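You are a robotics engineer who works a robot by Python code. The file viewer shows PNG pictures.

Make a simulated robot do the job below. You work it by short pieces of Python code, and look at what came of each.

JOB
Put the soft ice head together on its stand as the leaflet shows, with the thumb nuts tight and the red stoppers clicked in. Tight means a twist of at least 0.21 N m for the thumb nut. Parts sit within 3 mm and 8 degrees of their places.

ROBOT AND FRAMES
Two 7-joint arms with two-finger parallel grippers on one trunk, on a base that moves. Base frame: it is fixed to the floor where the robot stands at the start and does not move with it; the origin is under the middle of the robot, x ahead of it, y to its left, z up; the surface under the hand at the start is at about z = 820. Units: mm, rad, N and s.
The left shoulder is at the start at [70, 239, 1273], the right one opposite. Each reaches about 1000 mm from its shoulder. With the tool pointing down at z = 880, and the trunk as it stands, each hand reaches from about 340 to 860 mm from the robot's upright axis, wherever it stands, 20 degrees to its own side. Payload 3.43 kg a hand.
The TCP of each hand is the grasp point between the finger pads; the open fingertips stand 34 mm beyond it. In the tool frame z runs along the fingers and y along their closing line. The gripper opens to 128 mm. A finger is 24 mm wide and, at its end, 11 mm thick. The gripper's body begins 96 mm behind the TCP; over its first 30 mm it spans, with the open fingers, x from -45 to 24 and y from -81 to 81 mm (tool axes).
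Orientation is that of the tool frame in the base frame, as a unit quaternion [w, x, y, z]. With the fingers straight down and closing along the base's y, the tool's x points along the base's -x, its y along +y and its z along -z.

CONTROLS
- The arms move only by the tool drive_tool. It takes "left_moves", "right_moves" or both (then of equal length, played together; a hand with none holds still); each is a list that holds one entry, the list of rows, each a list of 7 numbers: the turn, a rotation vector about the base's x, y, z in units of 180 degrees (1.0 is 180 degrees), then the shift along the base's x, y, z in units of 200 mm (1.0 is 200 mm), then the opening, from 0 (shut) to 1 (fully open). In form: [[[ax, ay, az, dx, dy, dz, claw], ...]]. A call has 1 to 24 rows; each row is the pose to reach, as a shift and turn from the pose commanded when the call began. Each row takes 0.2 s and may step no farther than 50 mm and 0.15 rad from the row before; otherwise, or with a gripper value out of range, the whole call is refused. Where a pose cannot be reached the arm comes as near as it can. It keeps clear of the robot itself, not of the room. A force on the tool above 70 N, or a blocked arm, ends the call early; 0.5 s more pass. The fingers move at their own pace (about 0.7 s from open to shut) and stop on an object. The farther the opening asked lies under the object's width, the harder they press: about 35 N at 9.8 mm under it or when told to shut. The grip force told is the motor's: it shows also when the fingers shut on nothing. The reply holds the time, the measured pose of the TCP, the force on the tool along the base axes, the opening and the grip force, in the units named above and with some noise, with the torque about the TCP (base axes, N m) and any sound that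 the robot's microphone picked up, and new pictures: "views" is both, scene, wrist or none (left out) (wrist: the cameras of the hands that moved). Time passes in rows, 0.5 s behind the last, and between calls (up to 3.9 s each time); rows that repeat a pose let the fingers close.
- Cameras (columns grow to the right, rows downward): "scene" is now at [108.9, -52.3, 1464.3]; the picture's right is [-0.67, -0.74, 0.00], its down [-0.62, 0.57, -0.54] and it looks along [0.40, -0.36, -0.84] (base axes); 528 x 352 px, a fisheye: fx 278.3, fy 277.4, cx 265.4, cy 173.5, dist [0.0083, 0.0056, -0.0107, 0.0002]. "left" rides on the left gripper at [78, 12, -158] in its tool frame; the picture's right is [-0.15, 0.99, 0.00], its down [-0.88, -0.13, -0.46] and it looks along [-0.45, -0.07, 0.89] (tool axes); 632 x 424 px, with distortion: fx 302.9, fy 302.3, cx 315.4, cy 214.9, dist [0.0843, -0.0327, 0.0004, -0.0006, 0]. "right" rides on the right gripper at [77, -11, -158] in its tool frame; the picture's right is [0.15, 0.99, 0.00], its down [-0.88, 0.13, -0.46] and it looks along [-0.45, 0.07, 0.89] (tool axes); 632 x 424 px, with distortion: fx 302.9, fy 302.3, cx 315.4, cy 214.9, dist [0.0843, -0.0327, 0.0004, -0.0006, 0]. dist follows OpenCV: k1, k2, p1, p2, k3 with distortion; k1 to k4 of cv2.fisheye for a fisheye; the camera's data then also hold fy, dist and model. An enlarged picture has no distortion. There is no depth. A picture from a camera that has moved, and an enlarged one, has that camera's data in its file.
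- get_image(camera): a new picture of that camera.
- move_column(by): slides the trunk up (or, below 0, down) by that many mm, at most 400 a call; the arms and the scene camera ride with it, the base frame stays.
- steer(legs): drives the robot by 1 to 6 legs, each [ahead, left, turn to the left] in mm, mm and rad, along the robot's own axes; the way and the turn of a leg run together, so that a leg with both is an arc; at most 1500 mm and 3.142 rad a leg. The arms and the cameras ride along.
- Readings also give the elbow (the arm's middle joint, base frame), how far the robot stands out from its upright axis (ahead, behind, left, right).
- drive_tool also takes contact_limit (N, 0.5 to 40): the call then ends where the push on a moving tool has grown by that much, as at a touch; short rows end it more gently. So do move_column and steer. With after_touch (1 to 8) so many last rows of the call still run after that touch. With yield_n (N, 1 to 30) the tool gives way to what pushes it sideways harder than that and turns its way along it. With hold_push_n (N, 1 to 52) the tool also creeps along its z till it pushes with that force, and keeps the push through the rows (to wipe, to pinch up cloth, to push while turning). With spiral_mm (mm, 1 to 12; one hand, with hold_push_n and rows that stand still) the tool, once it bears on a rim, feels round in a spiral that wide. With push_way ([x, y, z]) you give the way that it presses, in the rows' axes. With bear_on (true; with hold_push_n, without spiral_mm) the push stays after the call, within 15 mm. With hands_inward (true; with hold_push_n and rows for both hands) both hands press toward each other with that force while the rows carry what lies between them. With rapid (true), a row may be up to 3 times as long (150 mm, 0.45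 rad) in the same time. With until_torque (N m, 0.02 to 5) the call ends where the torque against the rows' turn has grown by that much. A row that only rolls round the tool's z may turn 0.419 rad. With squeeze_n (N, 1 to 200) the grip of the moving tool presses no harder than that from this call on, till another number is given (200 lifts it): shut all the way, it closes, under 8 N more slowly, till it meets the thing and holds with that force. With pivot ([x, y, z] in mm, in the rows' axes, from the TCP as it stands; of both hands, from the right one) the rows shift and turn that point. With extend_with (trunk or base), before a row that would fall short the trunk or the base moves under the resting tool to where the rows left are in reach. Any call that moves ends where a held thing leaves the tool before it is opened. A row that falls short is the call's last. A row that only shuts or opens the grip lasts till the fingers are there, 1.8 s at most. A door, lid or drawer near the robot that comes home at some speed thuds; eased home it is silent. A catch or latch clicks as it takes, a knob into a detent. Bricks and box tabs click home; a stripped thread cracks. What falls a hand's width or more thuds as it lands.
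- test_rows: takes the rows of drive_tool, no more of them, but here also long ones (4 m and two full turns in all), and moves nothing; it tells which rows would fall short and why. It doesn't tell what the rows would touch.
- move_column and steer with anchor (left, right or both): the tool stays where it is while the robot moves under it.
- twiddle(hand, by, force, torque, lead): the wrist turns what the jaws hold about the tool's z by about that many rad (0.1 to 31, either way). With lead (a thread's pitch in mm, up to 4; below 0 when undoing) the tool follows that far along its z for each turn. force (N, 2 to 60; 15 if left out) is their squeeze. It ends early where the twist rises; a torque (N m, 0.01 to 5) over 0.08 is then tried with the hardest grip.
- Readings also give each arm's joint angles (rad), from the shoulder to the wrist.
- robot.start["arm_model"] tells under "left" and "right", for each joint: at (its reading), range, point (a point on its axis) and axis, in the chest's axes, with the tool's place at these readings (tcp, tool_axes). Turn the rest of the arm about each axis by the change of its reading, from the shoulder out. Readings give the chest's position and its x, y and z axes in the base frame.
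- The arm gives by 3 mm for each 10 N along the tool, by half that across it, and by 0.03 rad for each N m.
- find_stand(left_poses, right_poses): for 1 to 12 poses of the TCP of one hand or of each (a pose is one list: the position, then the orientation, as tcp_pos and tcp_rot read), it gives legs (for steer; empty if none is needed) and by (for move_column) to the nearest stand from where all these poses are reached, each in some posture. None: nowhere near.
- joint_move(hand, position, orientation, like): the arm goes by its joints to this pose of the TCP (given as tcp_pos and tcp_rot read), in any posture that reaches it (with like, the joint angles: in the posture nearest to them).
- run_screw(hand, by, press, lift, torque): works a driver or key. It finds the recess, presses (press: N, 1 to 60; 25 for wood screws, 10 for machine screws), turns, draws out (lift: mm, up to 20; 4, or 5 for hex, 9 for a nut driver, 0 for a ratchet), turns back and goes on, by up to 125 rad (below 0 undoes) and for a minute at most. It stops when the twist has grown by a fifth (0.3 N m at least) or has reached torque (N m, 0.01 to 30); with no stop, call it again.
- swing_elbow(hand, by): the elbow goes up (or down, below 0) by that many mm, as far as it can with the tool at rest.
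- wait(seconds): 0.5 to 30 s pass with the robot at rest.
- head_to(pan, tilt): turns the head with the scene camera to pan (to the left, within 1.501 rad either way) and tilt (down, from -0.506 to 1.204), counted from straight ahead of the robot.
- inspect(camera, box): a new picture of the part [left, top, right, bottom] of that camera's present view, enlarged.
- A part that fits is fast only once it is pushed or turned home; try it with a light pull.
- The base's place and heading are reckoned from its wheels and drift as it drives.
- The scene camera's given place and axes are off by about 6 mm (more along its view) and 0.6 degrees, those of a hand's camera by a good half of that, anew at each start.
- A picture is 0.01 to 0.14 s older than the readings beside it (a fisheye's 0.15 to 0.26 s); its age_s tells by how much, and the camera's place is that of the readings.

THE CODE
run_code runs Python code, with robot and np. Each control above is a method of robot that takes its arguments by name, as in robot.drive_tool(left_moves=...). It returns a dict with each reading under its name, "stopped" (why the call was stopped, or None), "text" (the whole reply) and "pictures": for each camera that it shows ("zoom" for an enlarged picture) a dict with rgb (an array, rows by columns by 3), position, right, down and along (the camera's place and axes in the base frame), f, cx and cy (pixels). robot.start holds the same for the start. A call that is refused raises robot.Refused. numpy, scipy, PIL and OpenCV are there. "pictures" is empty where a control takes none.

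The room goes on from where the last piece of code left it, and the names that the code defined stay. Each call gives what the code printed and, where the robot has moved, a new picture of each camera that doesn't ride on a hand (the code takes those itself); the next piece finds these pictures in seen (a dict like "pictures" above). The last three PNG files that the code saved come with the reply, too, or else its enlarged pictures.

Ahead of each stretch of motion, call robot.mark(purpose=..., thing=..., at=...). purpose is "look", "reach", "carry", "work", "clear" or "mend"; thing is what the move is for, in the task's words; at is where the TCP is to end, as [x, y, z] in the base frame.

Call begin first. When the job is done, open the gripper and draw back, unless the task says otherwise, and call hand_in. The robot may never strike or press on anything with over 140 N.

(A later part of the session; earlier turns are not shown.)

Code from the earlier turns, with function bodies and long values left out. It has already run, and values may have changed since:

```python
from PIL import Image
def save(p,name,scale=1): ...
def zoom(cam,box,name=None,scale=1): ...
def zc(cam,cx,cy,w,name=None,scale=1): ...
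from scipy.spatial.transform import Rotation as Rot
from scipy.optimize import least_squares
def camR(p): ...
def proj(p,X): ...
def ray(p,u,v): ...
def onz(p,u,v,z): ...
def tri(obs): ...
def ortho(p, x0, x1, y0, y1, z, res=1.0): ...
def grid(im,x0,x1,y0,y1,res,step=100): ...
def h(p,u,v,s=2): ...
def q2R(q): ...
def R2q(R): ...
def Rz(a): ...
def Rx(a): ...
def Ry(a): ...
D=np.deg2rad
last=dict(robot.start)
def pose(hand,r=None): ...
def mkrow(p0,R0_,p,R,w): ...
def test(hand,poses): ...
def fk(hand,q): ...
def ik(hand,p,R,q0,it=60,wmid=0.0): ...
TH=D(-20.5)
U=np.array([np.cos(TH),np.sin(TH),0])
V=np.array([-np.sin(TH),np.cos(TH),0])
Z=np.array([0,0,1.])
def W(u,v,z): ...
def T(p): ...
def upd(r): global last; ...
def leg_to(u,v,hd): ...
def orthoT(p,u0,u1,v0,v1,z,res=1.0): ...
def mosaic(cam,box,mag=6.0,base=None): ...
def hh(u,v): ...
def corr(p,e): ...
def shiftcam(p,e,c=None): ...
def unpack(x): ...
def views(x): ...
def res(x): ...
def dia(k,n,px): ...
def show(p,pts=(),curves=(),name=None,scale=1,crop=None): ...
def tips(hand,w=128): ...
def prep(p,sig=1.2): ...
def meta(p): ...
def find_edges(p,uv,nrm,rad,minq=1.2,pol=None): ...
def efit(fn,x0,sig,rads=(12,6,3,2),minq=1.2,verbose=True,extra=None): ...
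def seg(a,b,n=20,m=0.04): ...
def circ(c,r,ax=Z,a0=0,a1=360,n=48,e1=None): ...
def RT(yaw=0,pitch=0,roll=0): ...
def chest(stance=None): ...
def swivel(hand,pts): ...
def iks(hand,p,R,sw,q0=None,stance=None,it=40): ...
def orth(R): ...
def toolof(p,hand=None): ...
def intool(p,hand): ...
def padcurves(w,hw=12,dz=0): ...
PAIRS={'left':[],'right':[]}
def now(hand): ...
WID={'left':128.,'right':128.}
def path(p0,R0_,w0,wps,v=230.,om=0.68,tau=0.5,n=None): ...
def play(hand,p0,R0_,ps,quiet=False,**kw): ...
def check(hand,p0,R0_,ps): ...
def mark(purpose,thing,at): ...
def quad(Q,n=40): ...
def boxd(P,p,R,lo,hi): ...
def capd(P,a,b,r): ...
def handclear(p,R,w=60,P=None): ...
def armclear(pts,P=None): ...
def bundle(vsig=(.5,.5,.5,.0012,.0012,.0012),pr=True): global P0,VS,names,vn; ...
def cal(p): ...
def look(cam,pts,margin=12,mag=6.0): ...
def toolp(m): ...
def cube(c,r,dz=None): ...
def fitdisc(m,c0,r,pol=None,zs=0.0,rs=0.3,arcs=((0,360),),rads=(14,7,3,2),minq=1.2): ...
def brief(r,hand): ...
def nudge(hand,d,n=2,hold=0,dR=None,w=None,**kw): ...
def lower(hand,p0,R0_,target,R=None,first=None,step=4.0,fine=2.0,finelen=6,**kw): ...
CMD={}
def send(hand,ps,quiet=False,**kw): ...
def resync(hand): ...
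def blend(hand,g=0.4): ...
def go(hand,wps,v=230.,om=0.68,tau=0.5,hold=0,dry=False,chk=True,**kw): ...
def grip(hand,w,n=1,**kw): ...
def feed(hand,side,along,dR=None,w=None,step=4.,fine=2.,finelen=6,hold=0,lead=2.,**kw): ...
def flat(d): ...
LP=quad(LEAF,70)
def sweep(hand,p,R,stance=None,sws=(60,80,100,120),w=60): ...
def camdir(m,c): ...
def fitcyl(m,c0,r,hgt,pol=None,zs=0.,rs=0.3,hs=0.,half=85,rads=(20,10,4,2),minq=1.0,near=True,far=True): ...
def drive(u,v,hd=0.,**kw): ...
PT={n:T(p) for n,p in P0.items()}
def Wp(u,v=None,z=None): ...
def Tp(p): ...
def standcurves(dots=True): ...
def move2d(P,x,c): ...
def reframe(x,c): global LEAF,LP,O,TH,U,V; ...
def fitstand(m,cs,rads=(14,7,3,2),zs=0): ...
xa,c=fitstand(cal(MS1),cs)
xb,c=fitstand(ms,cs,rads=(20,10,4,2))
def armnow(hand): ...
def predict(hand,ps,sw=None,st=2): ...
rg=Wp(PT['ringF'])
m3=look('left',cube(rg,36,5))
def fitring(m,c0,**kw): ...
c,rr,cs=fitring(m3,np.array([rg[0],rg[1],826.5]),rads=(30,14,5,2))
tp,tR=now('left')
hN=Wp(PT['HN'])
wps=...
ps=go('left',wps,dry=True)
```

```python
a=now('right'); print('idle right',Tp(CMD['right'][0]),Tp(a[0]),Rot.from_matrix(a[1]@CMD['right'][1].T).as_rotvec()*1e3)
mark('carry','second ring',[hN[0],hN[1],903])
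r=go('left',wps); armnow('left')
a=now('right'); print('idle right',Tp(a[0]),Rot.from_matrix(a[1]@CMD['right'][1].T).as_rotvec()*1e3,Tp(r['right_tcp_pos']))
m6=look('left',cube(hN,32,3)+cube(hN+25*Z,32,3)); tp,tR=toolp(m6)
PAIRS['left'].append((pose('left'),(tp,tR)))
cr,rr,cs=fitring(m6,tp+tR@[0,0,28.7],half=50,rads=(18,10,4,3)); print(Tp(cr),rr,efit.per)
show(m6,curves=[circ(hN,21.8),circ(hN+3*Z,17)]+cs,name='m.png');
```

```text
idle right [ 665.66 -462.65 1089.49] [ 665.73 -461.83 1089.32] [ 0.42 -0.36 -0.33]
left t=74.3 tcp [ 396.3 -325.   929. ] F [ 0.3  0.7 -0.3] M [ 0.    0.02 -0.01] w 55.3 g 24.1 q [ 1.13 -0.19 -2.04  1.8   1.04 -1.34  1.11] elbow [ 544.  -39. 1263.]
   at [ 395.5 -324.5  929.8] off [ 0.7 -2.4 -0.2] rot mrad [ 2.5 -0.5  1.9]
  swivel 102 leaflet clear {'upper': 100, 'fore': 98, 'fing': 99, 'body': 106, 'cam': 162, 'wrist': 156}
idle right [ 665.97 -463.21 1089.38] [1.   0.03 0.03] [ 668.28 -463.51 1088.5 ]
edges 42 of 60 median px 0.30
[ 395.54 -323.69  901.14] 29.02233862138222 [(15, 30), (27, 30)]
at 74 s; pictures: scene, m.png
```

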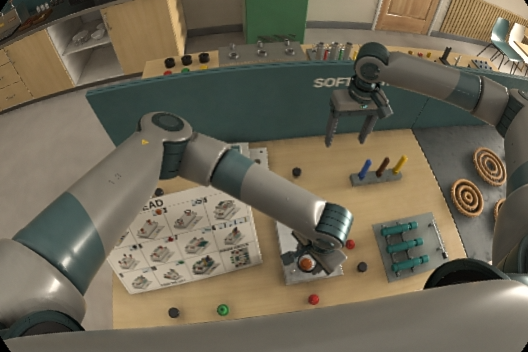

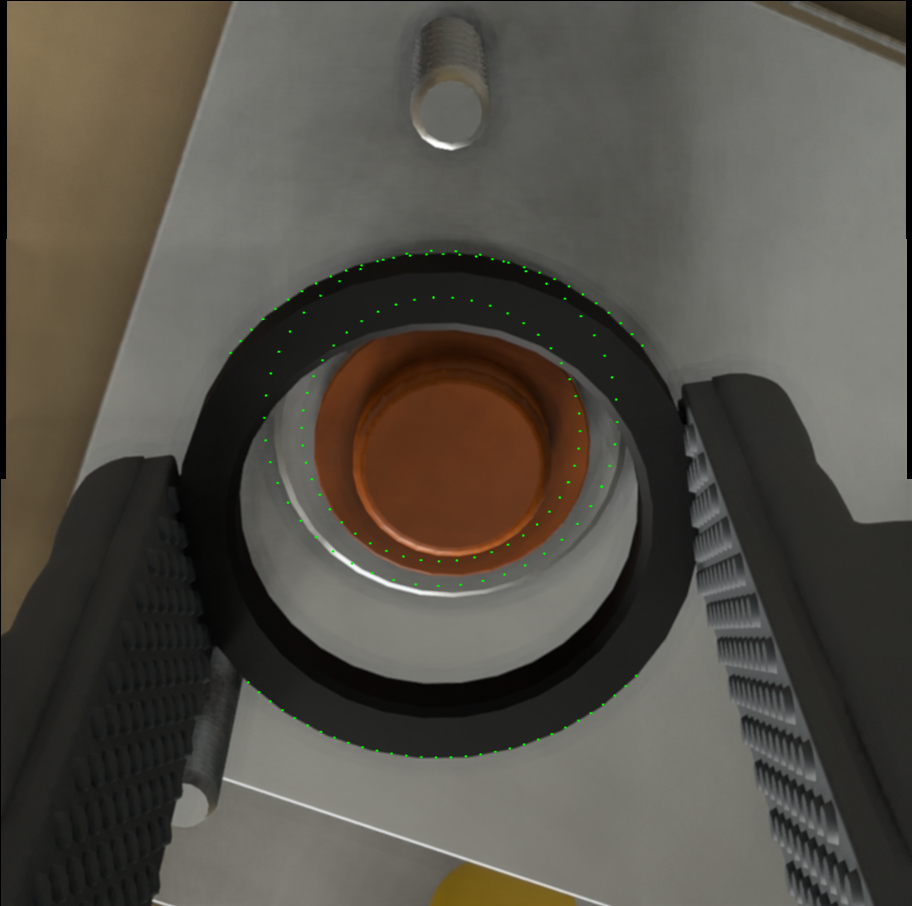

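```python
b=hN+(onz(m6,451,445,872.2)-onz(m6,441,435,872.2)); 
e=camdir(m6,b)
x=efit(lambda x:[(m6,circ(b+x[0]*U+x[1]*V+3*Z,17+x[2],a0=60,a1=300,n=40,e1=e))],[0,0,0],[2,2,.2],rads=(6,3,2)); b2=b+x[0]*U+x[1]*V
print(Tp(b),Tp(b2),x[2],T(b2-cr))
d=flat((b+b2)/2-cr)
r=feed('left',d,[0,0,900.5-tp[2]],contact_limit=6)
m7=look('left',cube(hN,32,3)); tp,tR=toolp(m7); show(m7,name='m.png',scale=0.8);
```

```text
edges 18 of 40 median px 0.20
[ 396.89 -322.84  872.2 ] [ 397.23 -323.32  872.2 ] -0.10764104885061297 [  1.7    0.37 -28.94]
left t=76.8 tcp [ 397.4 -322.8  904.2] F [-0.5  0.5 -0.1] M [-0.03 -0.02 -0.03] w 55.3 g 24.3 q [ 1.09 -0.18 -2.06  1.75  1.01 -1.31  1.08] elbow [ 537.  -32. 1245.]
  STOPPED: stopped in row 10 (left hand): the force on the tool changed by as much as was asked; the commanded pose now lies on the row's line, as far along as the tool got {'stopped in row 10 (left hand)': "the force on the tool changed by as much as was asked; the commanded pose now lies on the row's line, as far along as the tool got"}
   at [ 398.5 -324.   905.3]
at 77 s; pictures: scene, m.png
```

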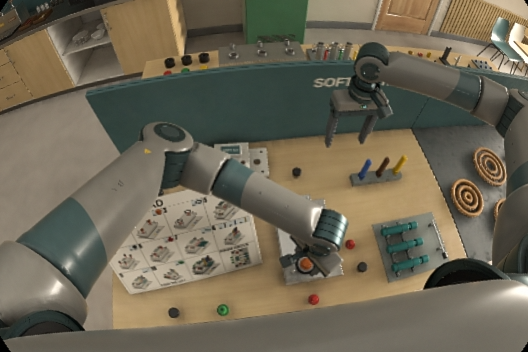

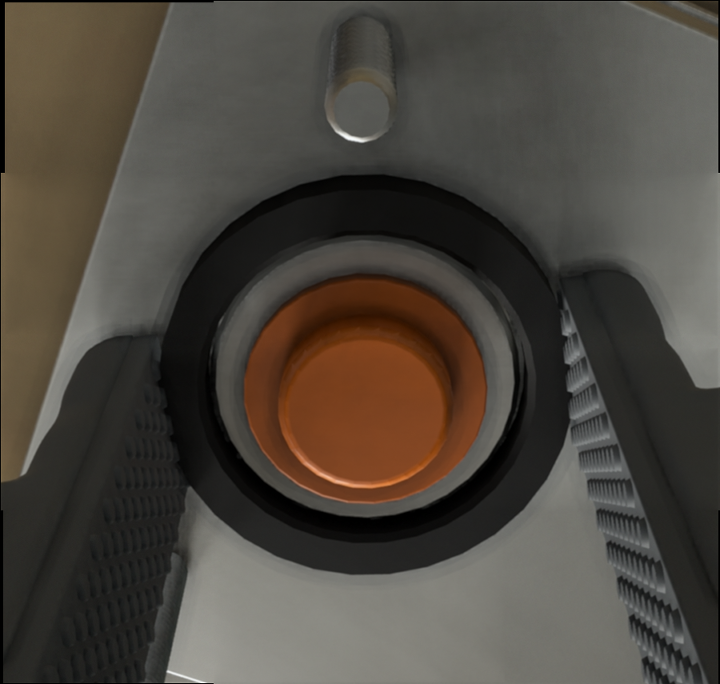

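```python
sc=cal({**seen['scene'],'cam':'scene'})
PT['nutNL']=Tp(onz(sc,174.5,313,850)); PT['noz0']=Tp(onz(sc,224,310.5,860)); print(PT['nutNL'],PT['noz0'])
tp,tR=now('left')
for yaw in(-60,-90,-120):
    print(yaw); sweep('left',Wp(*PT['nutNL'][:2],872),RT(yaw),sws=(80,100,120))
    wps=[(tp+[0,0,90],RT(-60),66),(Wp(345,-150,1000),RT(-60),50),(Wp(*PT['nutNL'][:2],940),RT(yaw),44),(Wp(*PT['nutNL'][:2],872),RT(yaw),44)]
    ps=go('left',wps,dry=True); predict('left',ps)
wps=[(tp+[0,0,90],RT(-60),66),(Wp(400,-300,1100),RT(-60),50),(Wp(470,-200,1180),RT(-45),50),(Wp(680,108,1180),RT(0),44)]
ps=go('left',wps,dry=True); predict('left',ps)
```

```text
[304.09  59.94 850.  ] [301.2 -82.2 860. ]
-60
  sw 80 q [ 0.19  0.9  -1.37  2.35  0.35 -1.5   0.36] err 0.00 margin 0.16 j4 elbow [ 237.  387. 1162.] clear 250 153
  sw 100 q [ 0.64  0.88 -1.92  2.35  0.36 -1.38  0.68] err 0.00 margin 0.16 j4 elbow [ 343.  382. 1202.] clear 183 137
  sw 120 q [ 0.98  0.72 -2.37  2.35  0.34 -1.26  1.02] err 0.00 margin 0.16 j4 elbow [ 441.  339. 1241.] clear 128 98
  hand {'fing': 38, 'body': 65, 'cam': 142, 'wrist': 121}
15 rows: left hand would fall short: row 10, 11, 12 (row 10: joint 4 at its end (1 is at the shoulder); short by 29.0 mm and 0.0 rad; another posture of the arm reaches the last pose; with extend_with the robot looks for a place from which the rows are in reach)
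  predicted clear {'upper': 83, 'fore': 90, 'fing': 45, 'body': 65, 'cam': 142, 'wrist': 121} joint margin (-0.04, 4) end q [ 0.69  0.86 -1.99  2.35  0.36 -1.36  0.72]
-90
  sw 80 q [ 0.19  0.9  -1.37  2.35  0.35 -1.5  -0.17] err 0.00 margin 0.16 j4 elbow [ 237.  387. 1162.] clear 250 153
  sw 100 q [ 0.64  0.88 -1.92  2.35  0.36 -1.38  0.16] err 0.00 margin 0.16 j4 elbow [ 343.  382. 1202.] clear 183 137
  sw 120 q [ 0.98  0.72 -2.37  2.35  0.34 -1.26  0.49] err 0.00 margin 0.16 j4 elbow [ 441.  339. 1241.] clear 128 98
  hand {'fing': 37, 'body': 71, 'cam': 119, 'wrist': 121}
15 rows: left hand would fall short: row 10, 11, 12 (row 10: joint 4 at its end (1 is at the shoulder); short by 29.0 mm and 0.07 rad; another posture of the arm reaches the last pose; with extend_with the robot looks for a place from which the rows are in reach)
  predicted clear {'upper': 83, 'fore': 90, 'fing': 45, 'body': 71, 'cam': 119, 'wrist': 121} joint margin (-0.04, 4) end q [ 0.69  0.86 -1.99  2.35  0.36 -1.36  0.2 ]
-120
  sw 80 q [ 0.19  0.9  -1.37  2.35  0.35 -1.5  -0.69] err 0.00 margin 0.16 j4 elbow [ 237.  387. 1162.] clear 249 153
  sw 100 q [ 0.64  0.88 -1.92  2.35  0.36 -1.38 -0.37] err 0.00 margin 0.16 j4 elbow [ 343.  382. 1202.] clear 183 137
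  sw 120 q [ 0.98  0.72 -2.37  2.35  0.34 -1.26 -0.03] err 0.00 margin 0.16 j4 elbow [ 441.  339. 1241.] clear 128 98
  hand {'fing': 42, 'body': 74, 'cam': 82, 'wrist': 121}
18 rows: left hand would fall short: row 11, 12, 13, 14, 15 (row 11: joint 4 at its end (1 is at the shoulder); short by 10.0 mm and 0.052 rad; another posture of the arm reaches the last pose; with extend_with the robot looks for a place from which the rows are in reach)
  predicted clear {'upper': 74, 'fore': 83, 'fing': 48, 'body': 74, 'cam': 82, 'wrist': 121} joint margin (-0.03, 4) end q [ 0.69  0.86 -1.99  2.35  0.36 -1.36 -0.32]
19 rows: every row is in reach
  predicted clear {'upper': 93, 'fore': 91, 'fing': 58, 'body': 98, 'cam': 153, 'wrist': 148} joint margin (0.21, 2) end q [ 1.76  0.84 -1.93  1.89  1.62 -1.33  1.02]
at 77 s; pictures: scene
```

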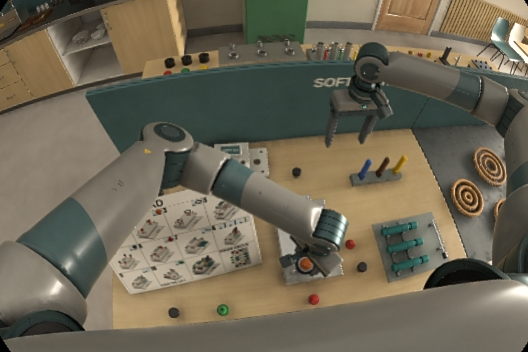

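```python
mark('clear','second ring',tp+[0,0,90])
r=grip('left',66,quiet=True)
wps=[(tp+[0,0,90],RT(-60),66),(Wp(400,-300,1100),RT(-60),50),(Wp(470,-200,1180),RT(-45),50),(Wp(690,108,1170),RT(0),44)]
mark('reach','thumb nut',Wp(698,108,872))
r=go('left',wps); armnow('left')
hcn=Wp(PT['headc'])
HS=look('scene',[hcn+a*70*U+b*135*V+k*Z for a in(-1,1) for b in(-1,1) for k in(-10,75)],margin=4); save(HS,'s.png',2)
HL=look('left',[hcn+a*70*U+b*135*V+k*Z for a in(-1,1) for b in(-1,1) for k in(-10,75)],margin=4); save(HL,'l.png')
HR=look('right',[hcn+a*70*U+b*135*V+k*Z for a in(-1,1) for b in(-1,1) for k in(-10,75)],margin=4); save(HR,'r.png')
```

```text
left t=81.7 tcp [ 686.6  111.8 1169.3] F [0.  0.4 0.3] M [-0.03  0.02  0.  ] w 44.3 g 0.0 q [ 1.49  0.87 -1.58  1.88  1.49 -1.51  1.01] elbow [ 477.  375. 1432.]
   at [ 687.8  109.8 1170.4] off [-1.8  1.9  0.4] rot mrad [2.7 1.8 3.2]
  swivel 89 leaflet clear {'upper': 290, 'fore': 268, 'fing': 141, 'body': 207, 'cam': 219, 'wrist': 228}
at 82 s; pictures: scene, s.png, l.png, r.png
```

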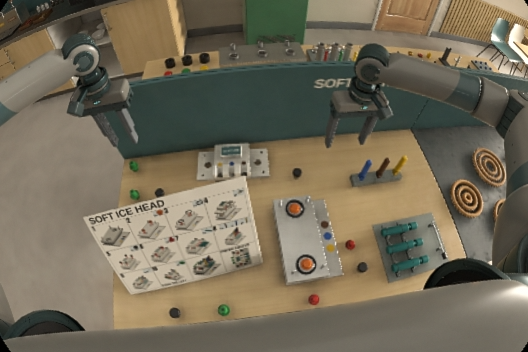

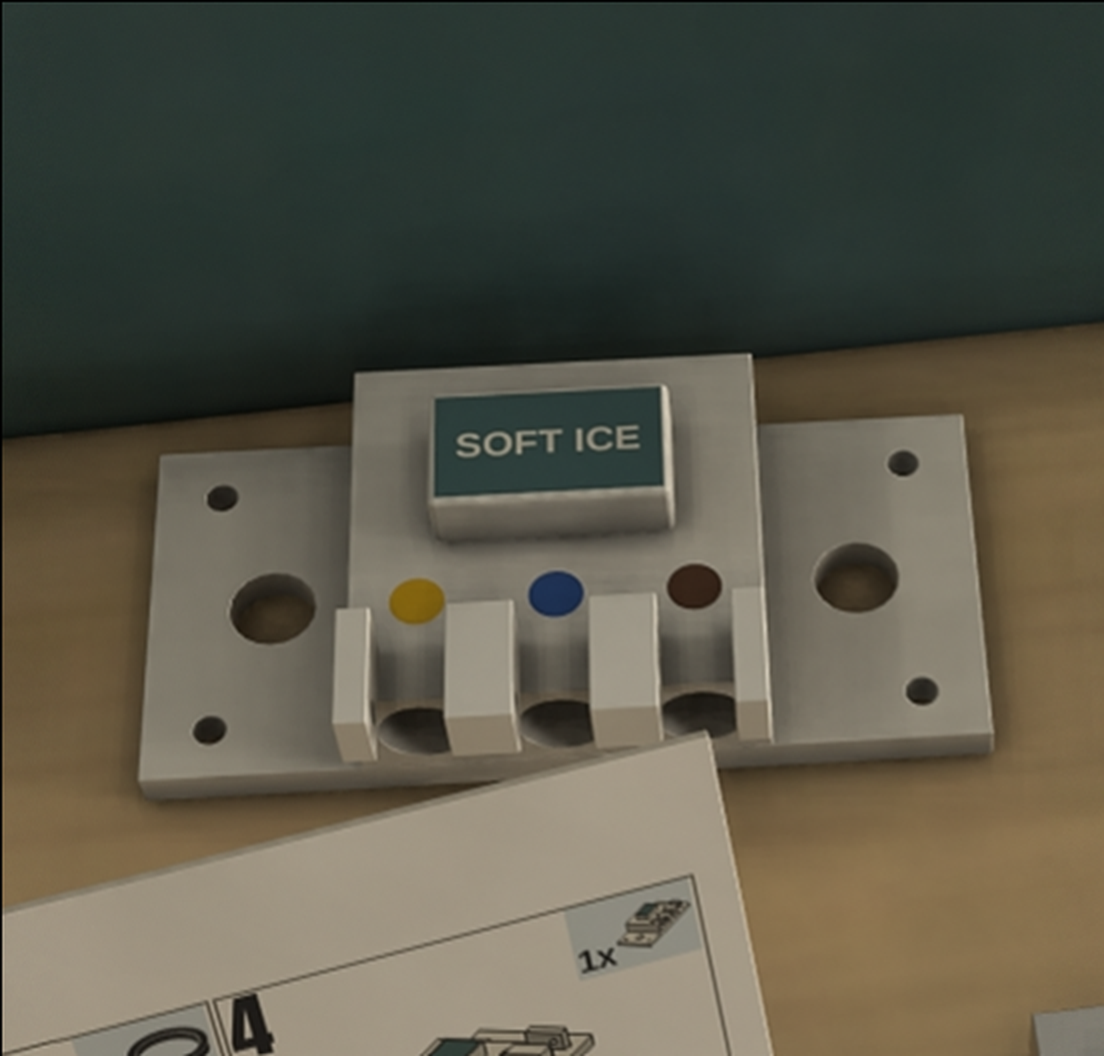

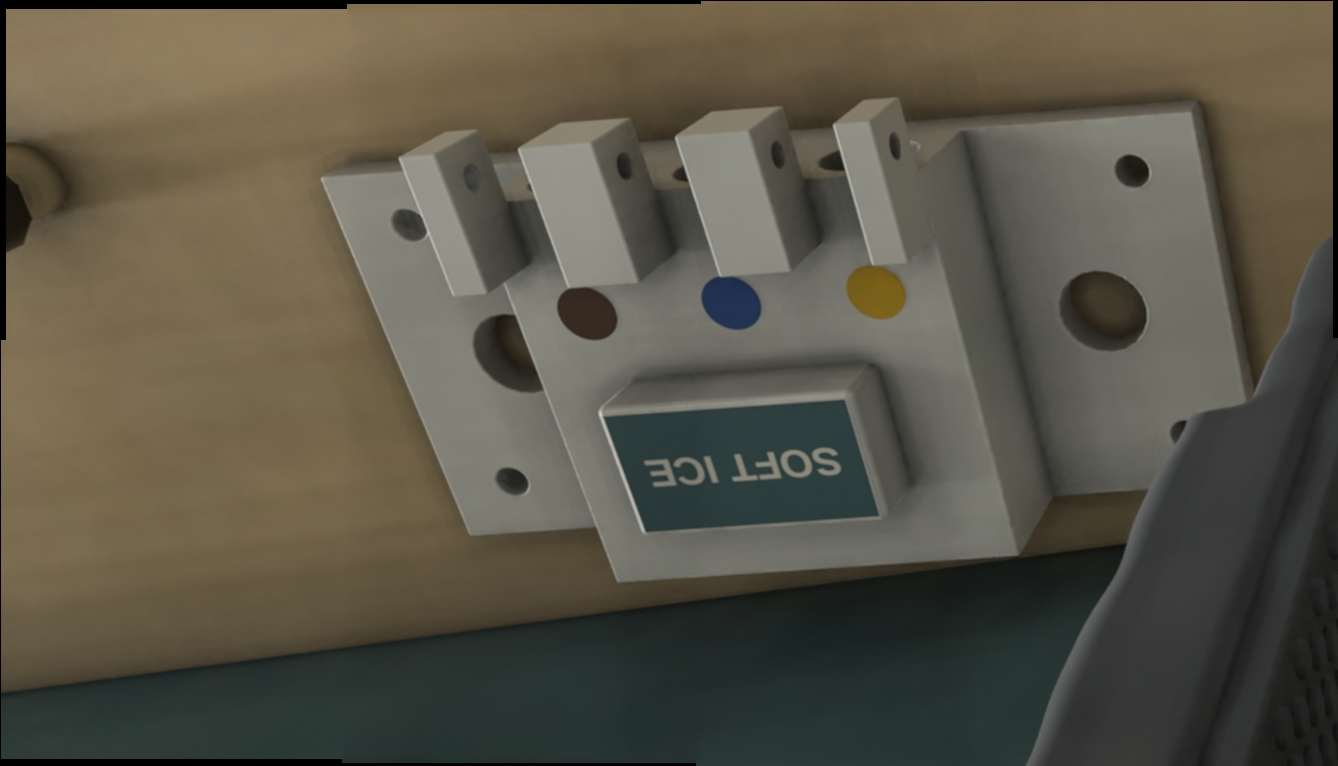

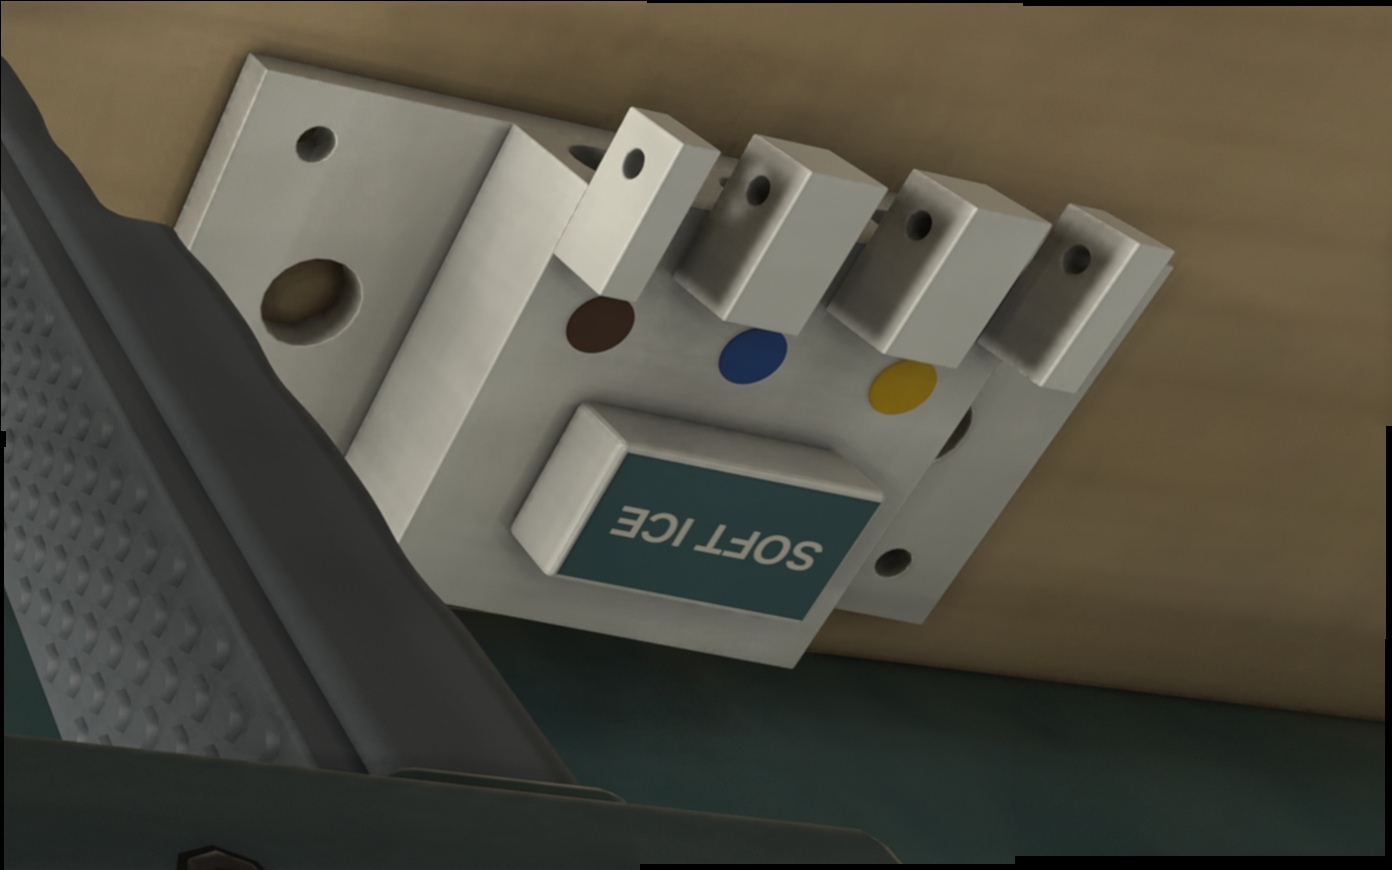

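```python
HN_=['hb0','hb1','tp','sa','sb','pa','pb0','pb1','ba','bb','bc','la','lb0','lb1','lc','db','l1','l2','l3','l4','gb0','gb1','gc','pinb','pinc','pitch']
H0=dict(hb0=-42,hb1=42,tp=12,sa=105,sb=88,pa=125,pb0=-60,pb1=60,ba=60,bb=60,bc=50,la=31,lb0=8,lb1=42,lc=72,db=-18,l1=10.5,l2=29.5,l3=50.5,l4=60,gb0=-68,gb1=-28,gc=70,pinb=-58,pinc=60,pitch=40)
def hp(H):
    P={}
    for s,n in((-1,'-'),(1,'+')):
        P['h'+n+'-']=(s*H['sa'],H['hb0'],H['tp']); P['h'+n+'+']=(s*H['sa'],H['hb1'],H['tp']); P['s'+n]=(s*H['sb'],0,H['tp'])
        P['p'+n+'-']=(s*H['pa'],H['pb0'],H['tp']); P['p'+n+'+']=(s*H['pa'],H['pb1'],H['tp']); P['b'+n]=(s*H['ba'],H['bb'],H['bc'])
        P['l'+n+'-']=(s*H['la'],H['lb0'],H['lc']); P['l'+n+'+']=(s*H['la'],H['lb1'],H['lc'])
    for k,n in enumerate(('y','bl','br')): P[n]=((k-1)*H['pitch'],H['db'],H['bc'])
    A=[(-H['l4'],-H['l3']),(-H['l2'],-H['l1']),(H['l1'],H['l2']),(H['l3'],H['l4'])]
    for i,(a0,a1) in enumerate(A):
        for a,n in((a0,'-'),(a1,'+')):
            P['g%d%s-'%(i+1,n)]=(a,H['gb0'],H['gc']); P['g%d%s+'%(i+1,n)]=(a,H['gb1'],H['gc']); P['pin%d%s'%(i+1,n)]=(a,H['pinb'],H['pinc'])
    return P
oS={'h-+':(222,497),'h--':(209,729),'h++':(903,463),'h+-':(922,690),'s-':(273,608),'s+':(857,577),'p-+':(161,456),'p--':(139,780),'p++':(963,415),'p+-':(993,732),'b-':(355,374),'b+':(752,353),'l-+':(435,398),'l--':(434,496),'l++':(662,386),'l+-':(664,485),'y':(417,600),'bl':(556,594),'br':(694,585),
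'g1-+':(336,610),'g1++':(369,608),'g1--':(333,724),'g1+-':(367,722),'g2-+':(445,604),'g2++':(513,600),'g2--':(445,717),'g2+-':(514,713),'g3-+':(589,597),'g3++':(656,593),'g3--':(592,709),'g3+-':(660,705),'g4-+':(732,589),'g4--':(736,701),'g4+-':(770,699)}
oS={k:hh(*v) for k,v in oS.items()}
oL={'h+-':(408,224),'h++':(512,481),'h--':(1132,170),'s-':(1104,310),'p+-':(322,178),'p++':(471,535),'p--':(1191,111),'b+':(619,581),'b-':(1018,555),'l+-':(606,417),'l++':(646,532),'l--':(846,400),'l-+':(880,516),'br':(587,313),'bl':(731,302),'y':(876,292),
'g4+-':(400,158),'g4--':(435,155),'g4++':(453,295),'g4-+':(487,293),'g3+-':(520,148),'g3--':(593,143),'g3++':(567,287),'g3-+':(638,282),'g2+-':(676,137),'g2--':(752,132),'g2++':(719,276),'g2-+':(790,271),'g1+-':(834,124),'g1--':(871,121),'g1++':(871,263),'g1-+':(906,261),'pin4-':(472,177),'pin3-':(625,166),'pin2-':(778,154),'pin1-':(895,146)}
oR={'h+-':(316,143),'h-+':(893,562),'s+':(312,301),'p+-':(268,68),'p-+':(922,624),'b-':(793,668),'l+-':(629,452),'l++':(557,574),'l--':(880,503),'l-+':(802,620),'br':(600,324),'bl':(753,355),'y':(903,386),
'g4+-':(682,145),'g4--':(719,153),'g4++':(598,294),'g4-+':(635,302),'g3+-':(811,173),'g3--':(887,189),'g3++':(723,319),'g3-+':(799,334),'g2+-':(975,207),'g2--':(1050,223),'g2++':(884,352),'g2-+':(958,367),'g1+-':(1137,243),'g1--':(1173,251),'g1++':(1039,385),'g1-+':(1074,392),'pin4+':(633,163),'pin3+':(758,190),'pin2+':(919,225),'pin1+':(1076,259)}
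free=[k for k in HN_ if k not in('tp','hb1')]
def hpose(x): return Wp(x[0],x[1],x[2]),Rz(TH+x[3])
def resH(x):
    H=dict(H0); H.update(zip(free,x[22:])); H['hb1']=-H['hb0']; P=hp(H); c_,Rh=hpose(x[:4]); o=[]
    for i,(m,ob) in enumerate(((HS,oS),(HL,oL),(HR,oR))):
        q=shiftcam(m,x[4+6*i:10+6*i]); o.append((proj(q,c_+np.array([P[k] for k in ob])@Rh.T)-np.array(list(ob.values()))).ravel())
        o.append(x[4+6*i:10+6*i]/(np.array([1,1,1,.002,.002,.002])*(2 if i==0 else 1)))
    return np.concatenate(o)
s=least_squares(resH,np.r_[791,-149,820,D(-94),np.zeros(18),[H0[k] for k in free]],loss='soft_l1',x_scale='jac')
H=dict(H0); H.update(zip(free,s.x[22:])); H['hb1']=-H['hb0']; print(np.sqrt(np.mean(s.fun**2)),s.x[:3],np.rad2deg(s.x[3]),s.x[4:22].reshape(3,6)*[1,1,1,1e3,1e3,1e3]); print({k:round(float(v),1) for k,v in H.items()})
hx=s.x[:4].copy(); HV=[shiftcam(m,s.x[4+6*i:10+6*i]) for i,m in enumerate((HS,HL,HR))]
c_,Rh=hpose(hx)
def onplane(m,u,v,p0,n):
    d=ray(m,u,v); o=np.array(m['position']); return o+d*((p0-o)@n)/(d@n)
def inhead(m,u,v,ax,val): return Rh.T@(onplane(m,u,v,c_+Rh[:,ax]*val,Rh[:,ax])-c_)
print('plate bottom corner',inhead(HV[2],250,53,0,H['pa']),inhead(HV[1],1199,101,0,-H['pa']))
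print('body front foot',inhead(HV[2],513,123,2,12),inhead(HV[1],962,130,2,12),'front top',inhead(HV[1],820,180,2,H['bc']))
print('block foot',inhead(HV[2],512,530,2,H['bc']),inhead(HV[2],583,403,2,H['bc']),'lug foot',inhead(HV[2],631,107,0,H['l4']),inhead(HV[2],555,257,0,H['l4']))
bf=inhead(HV[2],513,123,2,12)[1]
print('bore',[inhead(HV[0],*hh(u,v),1,bf) for u,v in((521,723),(568,700),(568,746))])
print('stud hole d',inhead(HV[1],1115,170,2,12),inhead(HV[1],1150,170,2,12),'stopper hole',inhead(HV[1],1060,308,2,12),inhead(HV[1],1149,313,2,12),'pin hole',inhead(HV[2],636,148,0,H['l4']),inhead(HV[2],630,179,0,H['l4']))
```

```text
0.678557415934197 [ 791.55 -147.86  818.79] -93.75665233423989 [[ 0.87  1.41 -0.32 -3.32  1.86  2.36]
 [-0.8   0.16  0.15 -2.55  0.86 -1.77]
 [ 0.47 -0.51 -0.07  0.13  1.65 -0.12]]
{'hb0': -42.1, 'hb1': 42.1, 'tp': 12.0, 'sa': 104.9, 'sb': 87.9, 'pa': 124.5, 'pb0': -57.7, 'pb1': 59.7, 'ba': 59.4, 'bb': 59.6, 'bc': 48.3, 'la': 32.8, 'lb0': -2.5, 'lb1': 33.1, 'lc': 68.3, 'db': -24.8, 'l1': 10.6, 'l2': 29.3, 'l3': 50.7, 'l4': 59.7, 'gb0': -77.3, 'gb1': -40.1, 'gc': 68.6, 'pinb': -67.8, 'pinc': 58.0, 'pitch': 40.0}
plate bottom corner [124.47 -57.41   0.2 ] [-124.47  -57.19    0.93]
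body front foot [ 59.74 -57.59  12.  ] [-59.67 -57.21  12.  ] front top [-33.51 -57.16  48.35]
block foot [33.4  34.78 48.35] [33.58 -3.65 48.35] lug foot [ 59.7  -77.46  48.28] [ 59.7  -39.4   49.54]
bore [array([-12.02, -57.59,  31.64]), array([  2.39, -57.59,  42.57]), array([  0.21, -57.59,  17.57])]
stud hole d [-99.99 -42.31  12.  ] [-109.86  -41.54   12.  ] stopper hole [-75.37  -1.78  12.  ] [-101.08    1.83   12.  ] pin hole [ 59.7  -70.83  56.31] [ 59.7  -64.57  59.46]
at 82 s; pictures: none, as the robot has not moved
```

```python
hyaw=np.rad2deg(hx[3])+90
gp=c_+Rh@[0,9,0]; gp[2]=906; print(Tp(gp),hyaw)
armnow('right')
wps=[(Wp(770,-230,1040),RT(hyaw),84),(gp+[0,0,75],RT(hyaw),84),(gp+[0,0,28],RT(hyaw),84,150)]
ps=go('right',wps+[(gp,None,None)],dry=True); predict('right',ps)
SC=Wp(483.2,-323,0); put=SC+9*V
wps2=[(gp+[0,0,60],RT(hyaw),40),(Wp(760,-310,1020),RT(hyaw+10),40),(Wp(660,-350,1030),RT(70),40),(put+[0,0,1030],RT(90),40),(put+[0,0,960],RT(90),40)]
ps2=path(gp,RT(hyaw),40,wps2); predict('right',ps2)
def headpts(n=8):
    o=[]
    for lo,hi in(((-125,-58,0),(125,60,12)),((-60,-78,12),(60,60,69))):
        g=np.stack(np.meshgrid(*[np.linspace(l,h_,k) for l,h_,k in zip(lo,hi,(26,13,3))]),-1).reshape(-1,3); o.append(g)
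    return np.vstack(o)
from scipy.spatial import cKDTree
HPt=(headpts()@Rh.T+c_-gp)@RT(hyaw); kd=cKDTree(LP)
for p,R,w in ps2[::2]:
    X=p+HPt@R.T; Xt=Tp(X); print(Tp(p).round(),'leaf %d'%kd.query(X)[0].min(),'umax %d'%Xt[:,0].max(),'zmin %d'%Xt[:,2].min())
```

```text
[ 800.53 -148.44  906.  ] -3.756652334239888
  swivel 88 leaflet clear {'upper': 493, 'fore': 314, 'fing': 227, 'body': 229, 'cam': 281, 'wrist': 280}
13 rows: every row is in reach
  predicted clear {'upper': 178, 'fore': 108, 'fing': 157, 'body': 149, 'cam': 112, 'wrist': 166} joint margin (0.36, 2) end q [ 1.12 -0.04 -1.6   0.72  1.28 -1.23  0.88]
  predicted clear {'upper': 186, 'fore': 115, 'fing': 104, 'body': 83, 'cam': 105, 'wrist': 109} joint margin (0.23, 4) end q [ 0.95  0.68 -1.66  2.22  0.89 -1.49  0.03]
[ 801. -148.  916.] leaf 204 umax 859 zmin 828
[ 795. -171.  965.] leaf 178 umax 850 zmin 877
[ 776. -245.  998.] leaf 144 umax 832 zmin 911
[ 755. -305. 1018.] leaf 133 umax 827 zmin 931
[ 732. -321. 1023.] leaf 110 umax 829 zmin 935
[ 708. -331. 1025.] leaf 104 umax 826 zmin 937
[ 684. -340. 1028.] leaf 97 umax 815 zmin 940
[ 651. -345. 1030.] leaf 71 umax 785 zmin 942
[ 576. -333. 1030.] leaf 69 umax 708 zmin 942
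[ 502. -318. 1017.] leaf 69 umax 628 zmin 929
[ 483. -314.  970.] leaf 62 umax 608 zmin 882
at 82 s; pictures: scene
```

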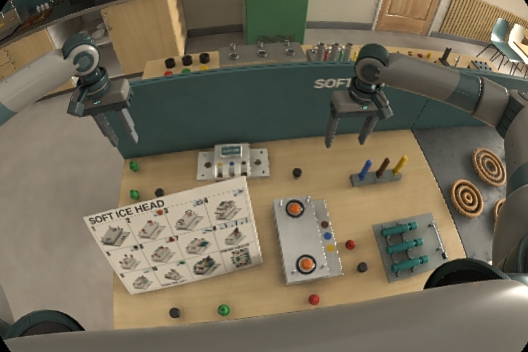

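```python
mark('reach','head',gp)
r=go('right',wps); armnow('right')
def headcurves(H=H):
    cs={}
    for k in range(3): cs['dot%d'%k]=circ([(k-1)*40,H['db'],H['bc']],8,e1=np.array([1.,0,0]),n=24)
    for sa in(-1,1):
        for sb in(-1,1): cs['h%d%d'%(sa,sb)]=circ([sa*105,sb*42,12],5,e1=np.array([1.,0,0]),n=20)
        cs['end%d'%sa]=seg([sa*H['pa'],H['pb0'],12],[sa*H['pa'],H['pb1'],12],24)
        cs['lab%d'%sa]=seg([sa*H['la'],H['lb0'],H['lc']],[sa*H['la'],H['lb1'],H['lc']],12,.1)
    for b,n in((H['lb0'],'labf'),(H['lb1'],'labb')): cs[n]=seg([-H['la'],b,H['lc']],[H['la'],b,H['lc']],20,.1)
    for i,(a0,a1) in enumerate([(-H['l4'],-H['l3']),(-H['l2'],-H['l1']),(H['l1'],H['l2']),(H['l3'],H['l4'])]):
        cs['g%df'%i]=seg([a0,H['gb0'],H['gc']],[a1,H['gb0'],H['gc']],6,.2); cs['g%db'%i]=seg([a0,H['gb1'],H['gc']],[a1,H['gb1'],H['gc']],6,.2)
        for a,n in((a0,'-'),(a1,'+')): cs['g%d%s'%(i,n)]=seg([a,H['gb0'],H['gc']],[a,H['gb1'],H['gc']],10,.1)
    return cs
HC=headcurves()
def xf(c,R,x):
    return c+x[0]*U+x[1]*V+x[2]*Z, Rot.from_rotvec(x[3]*U+x[4]*V+x[5]*Z).as_matrix()@R
def fithead(m,c,R,keys=None,sig=(3,3,3,.004,.004,.02),rads=(20,10,4,2),HC_=None):
    prep(m); HC_=HC_ or HC; keys=keys or list(HC_)
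    def fn(x):
        cc,RR=xf(c,R,x); return [(m,cc+HC_[k]@RR.T) for k in keys]
    x=efit(fn,np.zeros(6),sig,rads=rads); cc,RR=xf(c,R,x)
    print('head',Tp(cc),'yaw %.2f'%np.rad2deg(np.arctan2(RR[:,0]@V,RR[:,0]@U)),'tilt mrad',T(RR[:,2])[:2]*1e3,'sd',efit.sd*[1,1,1,1e3,1e3,1e3])
    return cc,RR,[k[1] for k in fn(x)]
m3=look('right',c_+np.array([[a,b,k] for a in(-115,115) for b in(-80,35) for k in(12,)]+[[a,b,69] for a in(-62,62) for b in(-80,38)])@Rh.T,margin=3); tp,tR=toolp(m3)
ch,Rh2,cs=fithead(m3,c_,Rh)
show(m3,curves=cs,name='m.png',scale=0.7);
```

```text
right t=85.2 tcp [ 801.  -147.3  934.7] F [-0.4  0.2  0.8] M [ 0.01 -0.01  0.02] w 84.7 g 0.0 q [ 1.15  0.   -1.58  0.83  1.26 -1.29  0.95] elbow [ 568. -375. 1277.]
   at [ 801.1 -147.1  934.4] off [1.  1.4 0.4] rot mrad [-6.   0.1 -0.1]
  swivel 88 leaflet clear {'upper': 199, 'fore': 127, 'fing': 212, 'body': 187, 'cam': 113, 'wrist': 168}
edges 150 of 392 median px 0.23
head [ 791.04 -146.54  817.97] yaw -93.64 tilt mrad [-5.94  0.55] sd [0.05 0.02 0.04 0.32 0.87 0.29]
at 85 s; pictures: scene, m.png
```

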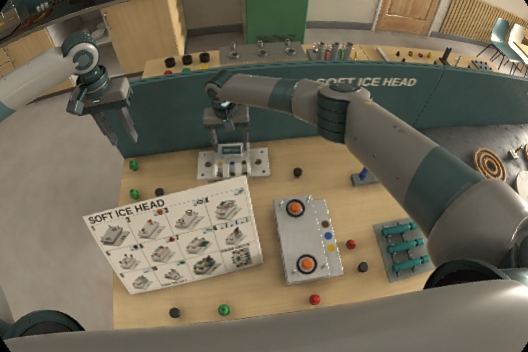

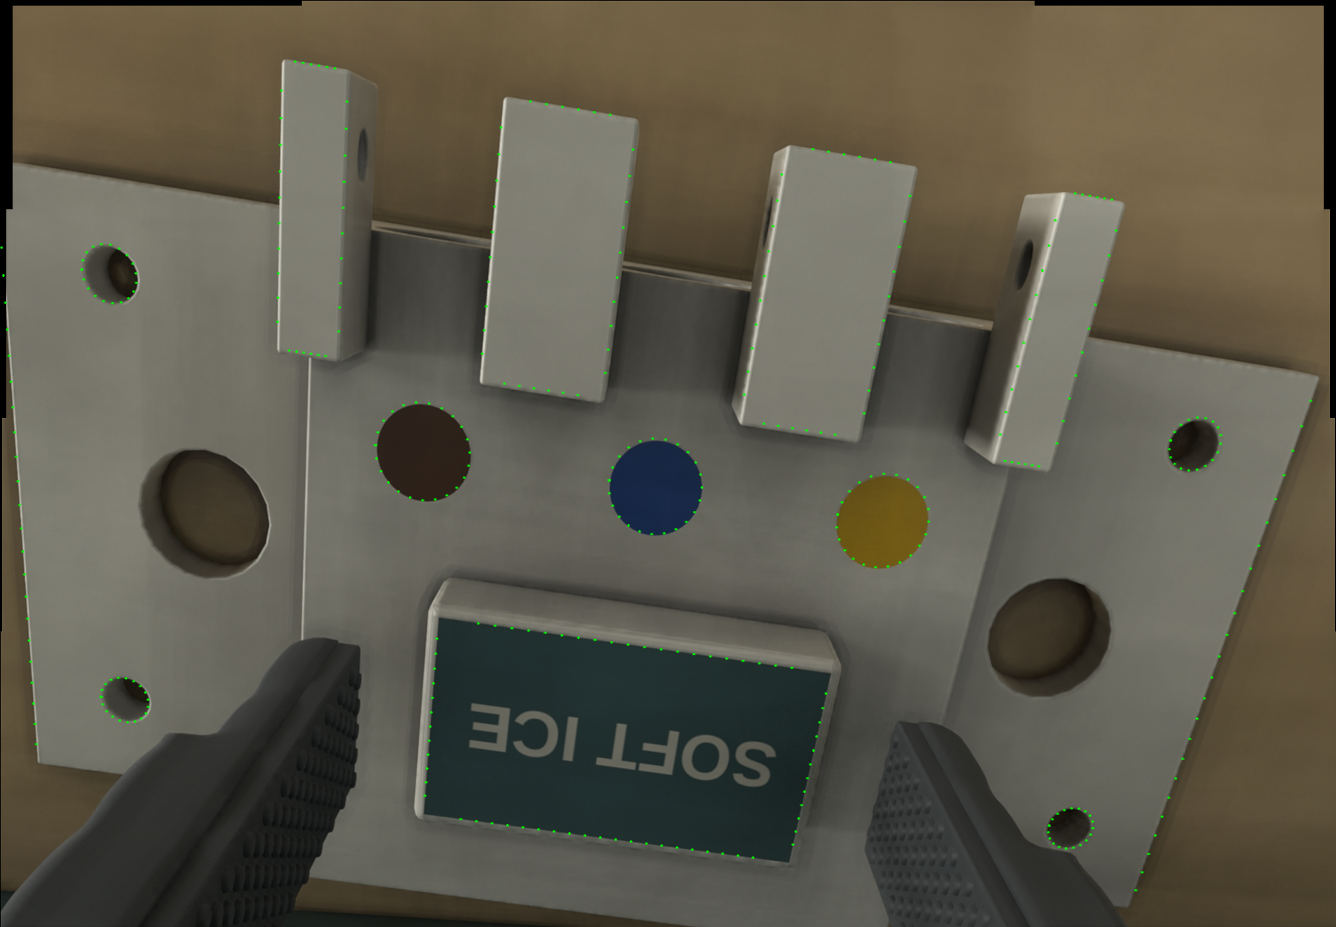

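```python
HM3=m3; HM3pose=(ch,Rh2)
g2=ch+Rh2@[0,9,0]
r=feed('right',flat(g2-tp),[0,0,905-tp[2]],w=80,dR=0.004*U,step=6,contact_limit=4)
r=grip('right',50,n=2)
tp,tR=now('right'); gp=tp.copy()
put=SC+9*V
mark('carry','head',put+[0,0,961])
wps2=[(gp+[0,0,60],RT(hyaw),50,150),(Wp(760,-310,1020),RT(hyaw+10),50),(Wp(660,-355,1030),RT(70),50),(put+[0,0,1030],RT(90),50),(put+[0,0,1003],RT(90),50,80)]
r=go('right',wps2,v=200); armnow('right')
m6=cal(mosaic('right',[115,20,520,290])); tp,tR=toolp(m6)
ch0=tp+tR@(RT(hyaw).T@(ch-g2*[1,1,0]-[0,0,gp[2]])); Rh0=tR@RT(hyaw).T@Rh2
chh,Rhh,cs=fithead(m6,ch0,Rh0,sig=(3,3,3,.02,.02,.02))
show(m6,curves=cs+standcurves(),pts=[Wp(PT[k]) for k in('sNL','sNR','sFL','sFR')],name='m.png',scale=0.55);
```

```text
right t=87.2 tcp [ 798.9 -147.7  904.8] F [ 0.5 -0.5 -0.3] M [-0.01 -0.04 -0.02] w 80.4 g 0.1 q [ 1.11 -0.02 -1.58  0.75  1.24 -1.24  0.9 ] elbow [ 561. -363. 1262.]
   at [ 801.1 -148.3  905.1]
right t=87.9 tcp [ 800.9 -148.2  904.5] F [-1.8 -0.4  3.4] M [-0.09 -0.02  0.25] w 69.8 g 35.3 q [ 1.11 -0.03 -1.58  0.74  1.25 -1.24  0.89] elbow [ 557. -361. 1265.]
right t=93.3 tcp [ 483.6 -315.3 1002.4] F [ -0.   -0.5 -10.5] M [ 0.11 -0.02 -0.03] w 69.8 g 34.6 q [ 1.18  0.67 -1.84  2.31  1.   -1.42  0.16] elbow [ 505. -647. 1308.]
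   at [ 483.5 -313.9 1002.6] off [ 0.7  0.2 -0.4] rot mrad [0.  4.5 2.7]
  swivel 97 leaflet clear {'upper': 431, 'fore': 166, 'fing': 109, 'body': 89, 'cam': 171, 'wrist': 125}
edges 129 of 392 median px 0.26
head [ 483.77 -323.19  915.57] yaw 0.15 tilt mrad [ 2.74 -6.4 ] sd [0.02 0.04 0.04 0.67 0.33 0.29]
at 93 s; pictures: scene, m.png
```

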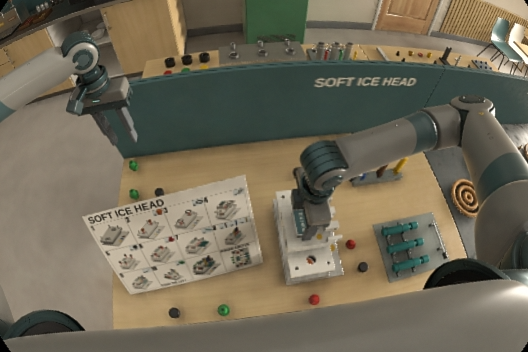

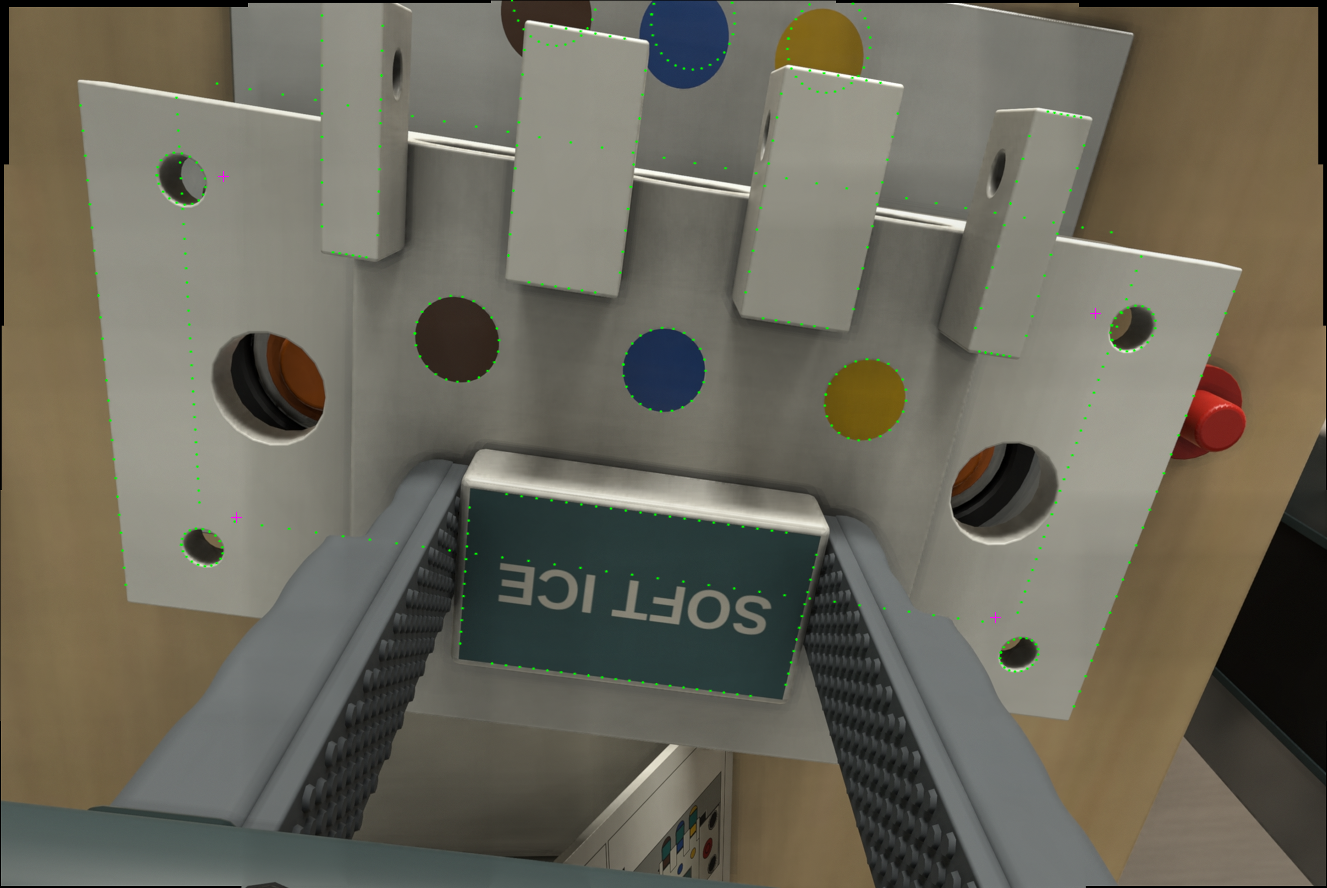

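```python
s=1/0.55
print('stopper top',Tp(onz(m6,1221*s,425*s,845.5)),PT['red2'])
print('base corner',Tp(onz(m6,1133*s,33*s,822.5)),PT['bNR'])
print('blue',Tp(onz(m6,684*s,38*s,822.8)),'yellow',Tp(onz(m6,819*s,55*s,822.8)))
print('leaf BR',Tp(onz(m6,728*s,752*s,822)))
ms2=look('scene',cube(Wp(380,-380,850),125,10),margin=0)
show(ms2,curves=standcurves()+[circ(Wp(PT['red2f']),16.2),circ(Wp(PT['red1f']),16.2),circ(Wp(PT['nutN']),15)],pts=[Wp(PT['bNR'])],name='s.png');
print(r['robot x, y, heading'])
```

```text
stopper top [ 299.84 -332.42  845.5 ] [ 296.99 -335.43  845.85]
base corner [ 357.38 -433.94  822.5 ] [ 355.45 -437.63  820.82]
blue [ 485.81 -413.17  822.8 ] yellow [ 446.25 -414.86  822.8 ]
leaf BR [ 428.49 -172.63  822.  ]
[40.5, -194.1, -0.353]
at 93 s; pictures: s.png
```

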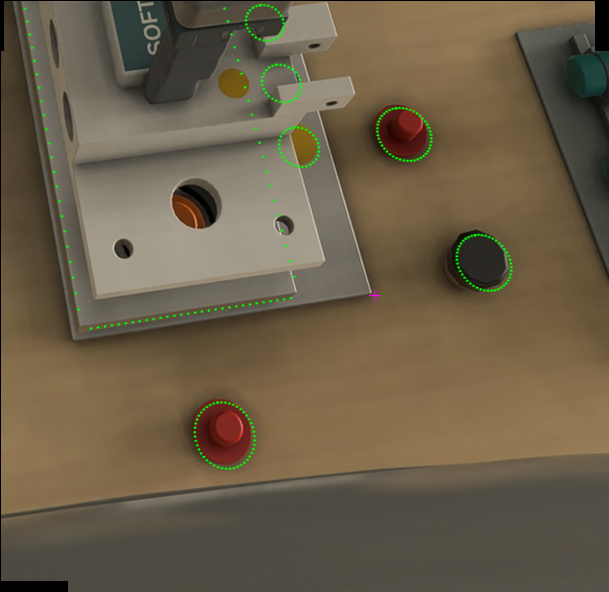

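```python
hN=Wp(395.4,-322.9,872.2); hF=Wp(571.0,-322.6,872.2)
def plugcs(c): return [circ(c+3*Z,17,n=90),circ(c,21.3,n=90),circ(c+8.5*Z,11.2,n=60),circ(c+2*Z,28.5,n=120)]
im=show(m6,curves=plugcs(hN)+plugcs(hF)+standcurves(),scale=2)
def cr(u,v,w=560,h_=560): 
    u=int(u/0.55*2);v=int(v/0.55*2); return im[v-h_//2:v+h_//2,u-w//2:u+w//2]
Image.fromarray(np.hstack([cr(270,388),cr(1003,493),cr(1132,328,280)])).save('m.png')
```

```text
at 93 s; pictures: m.png
```

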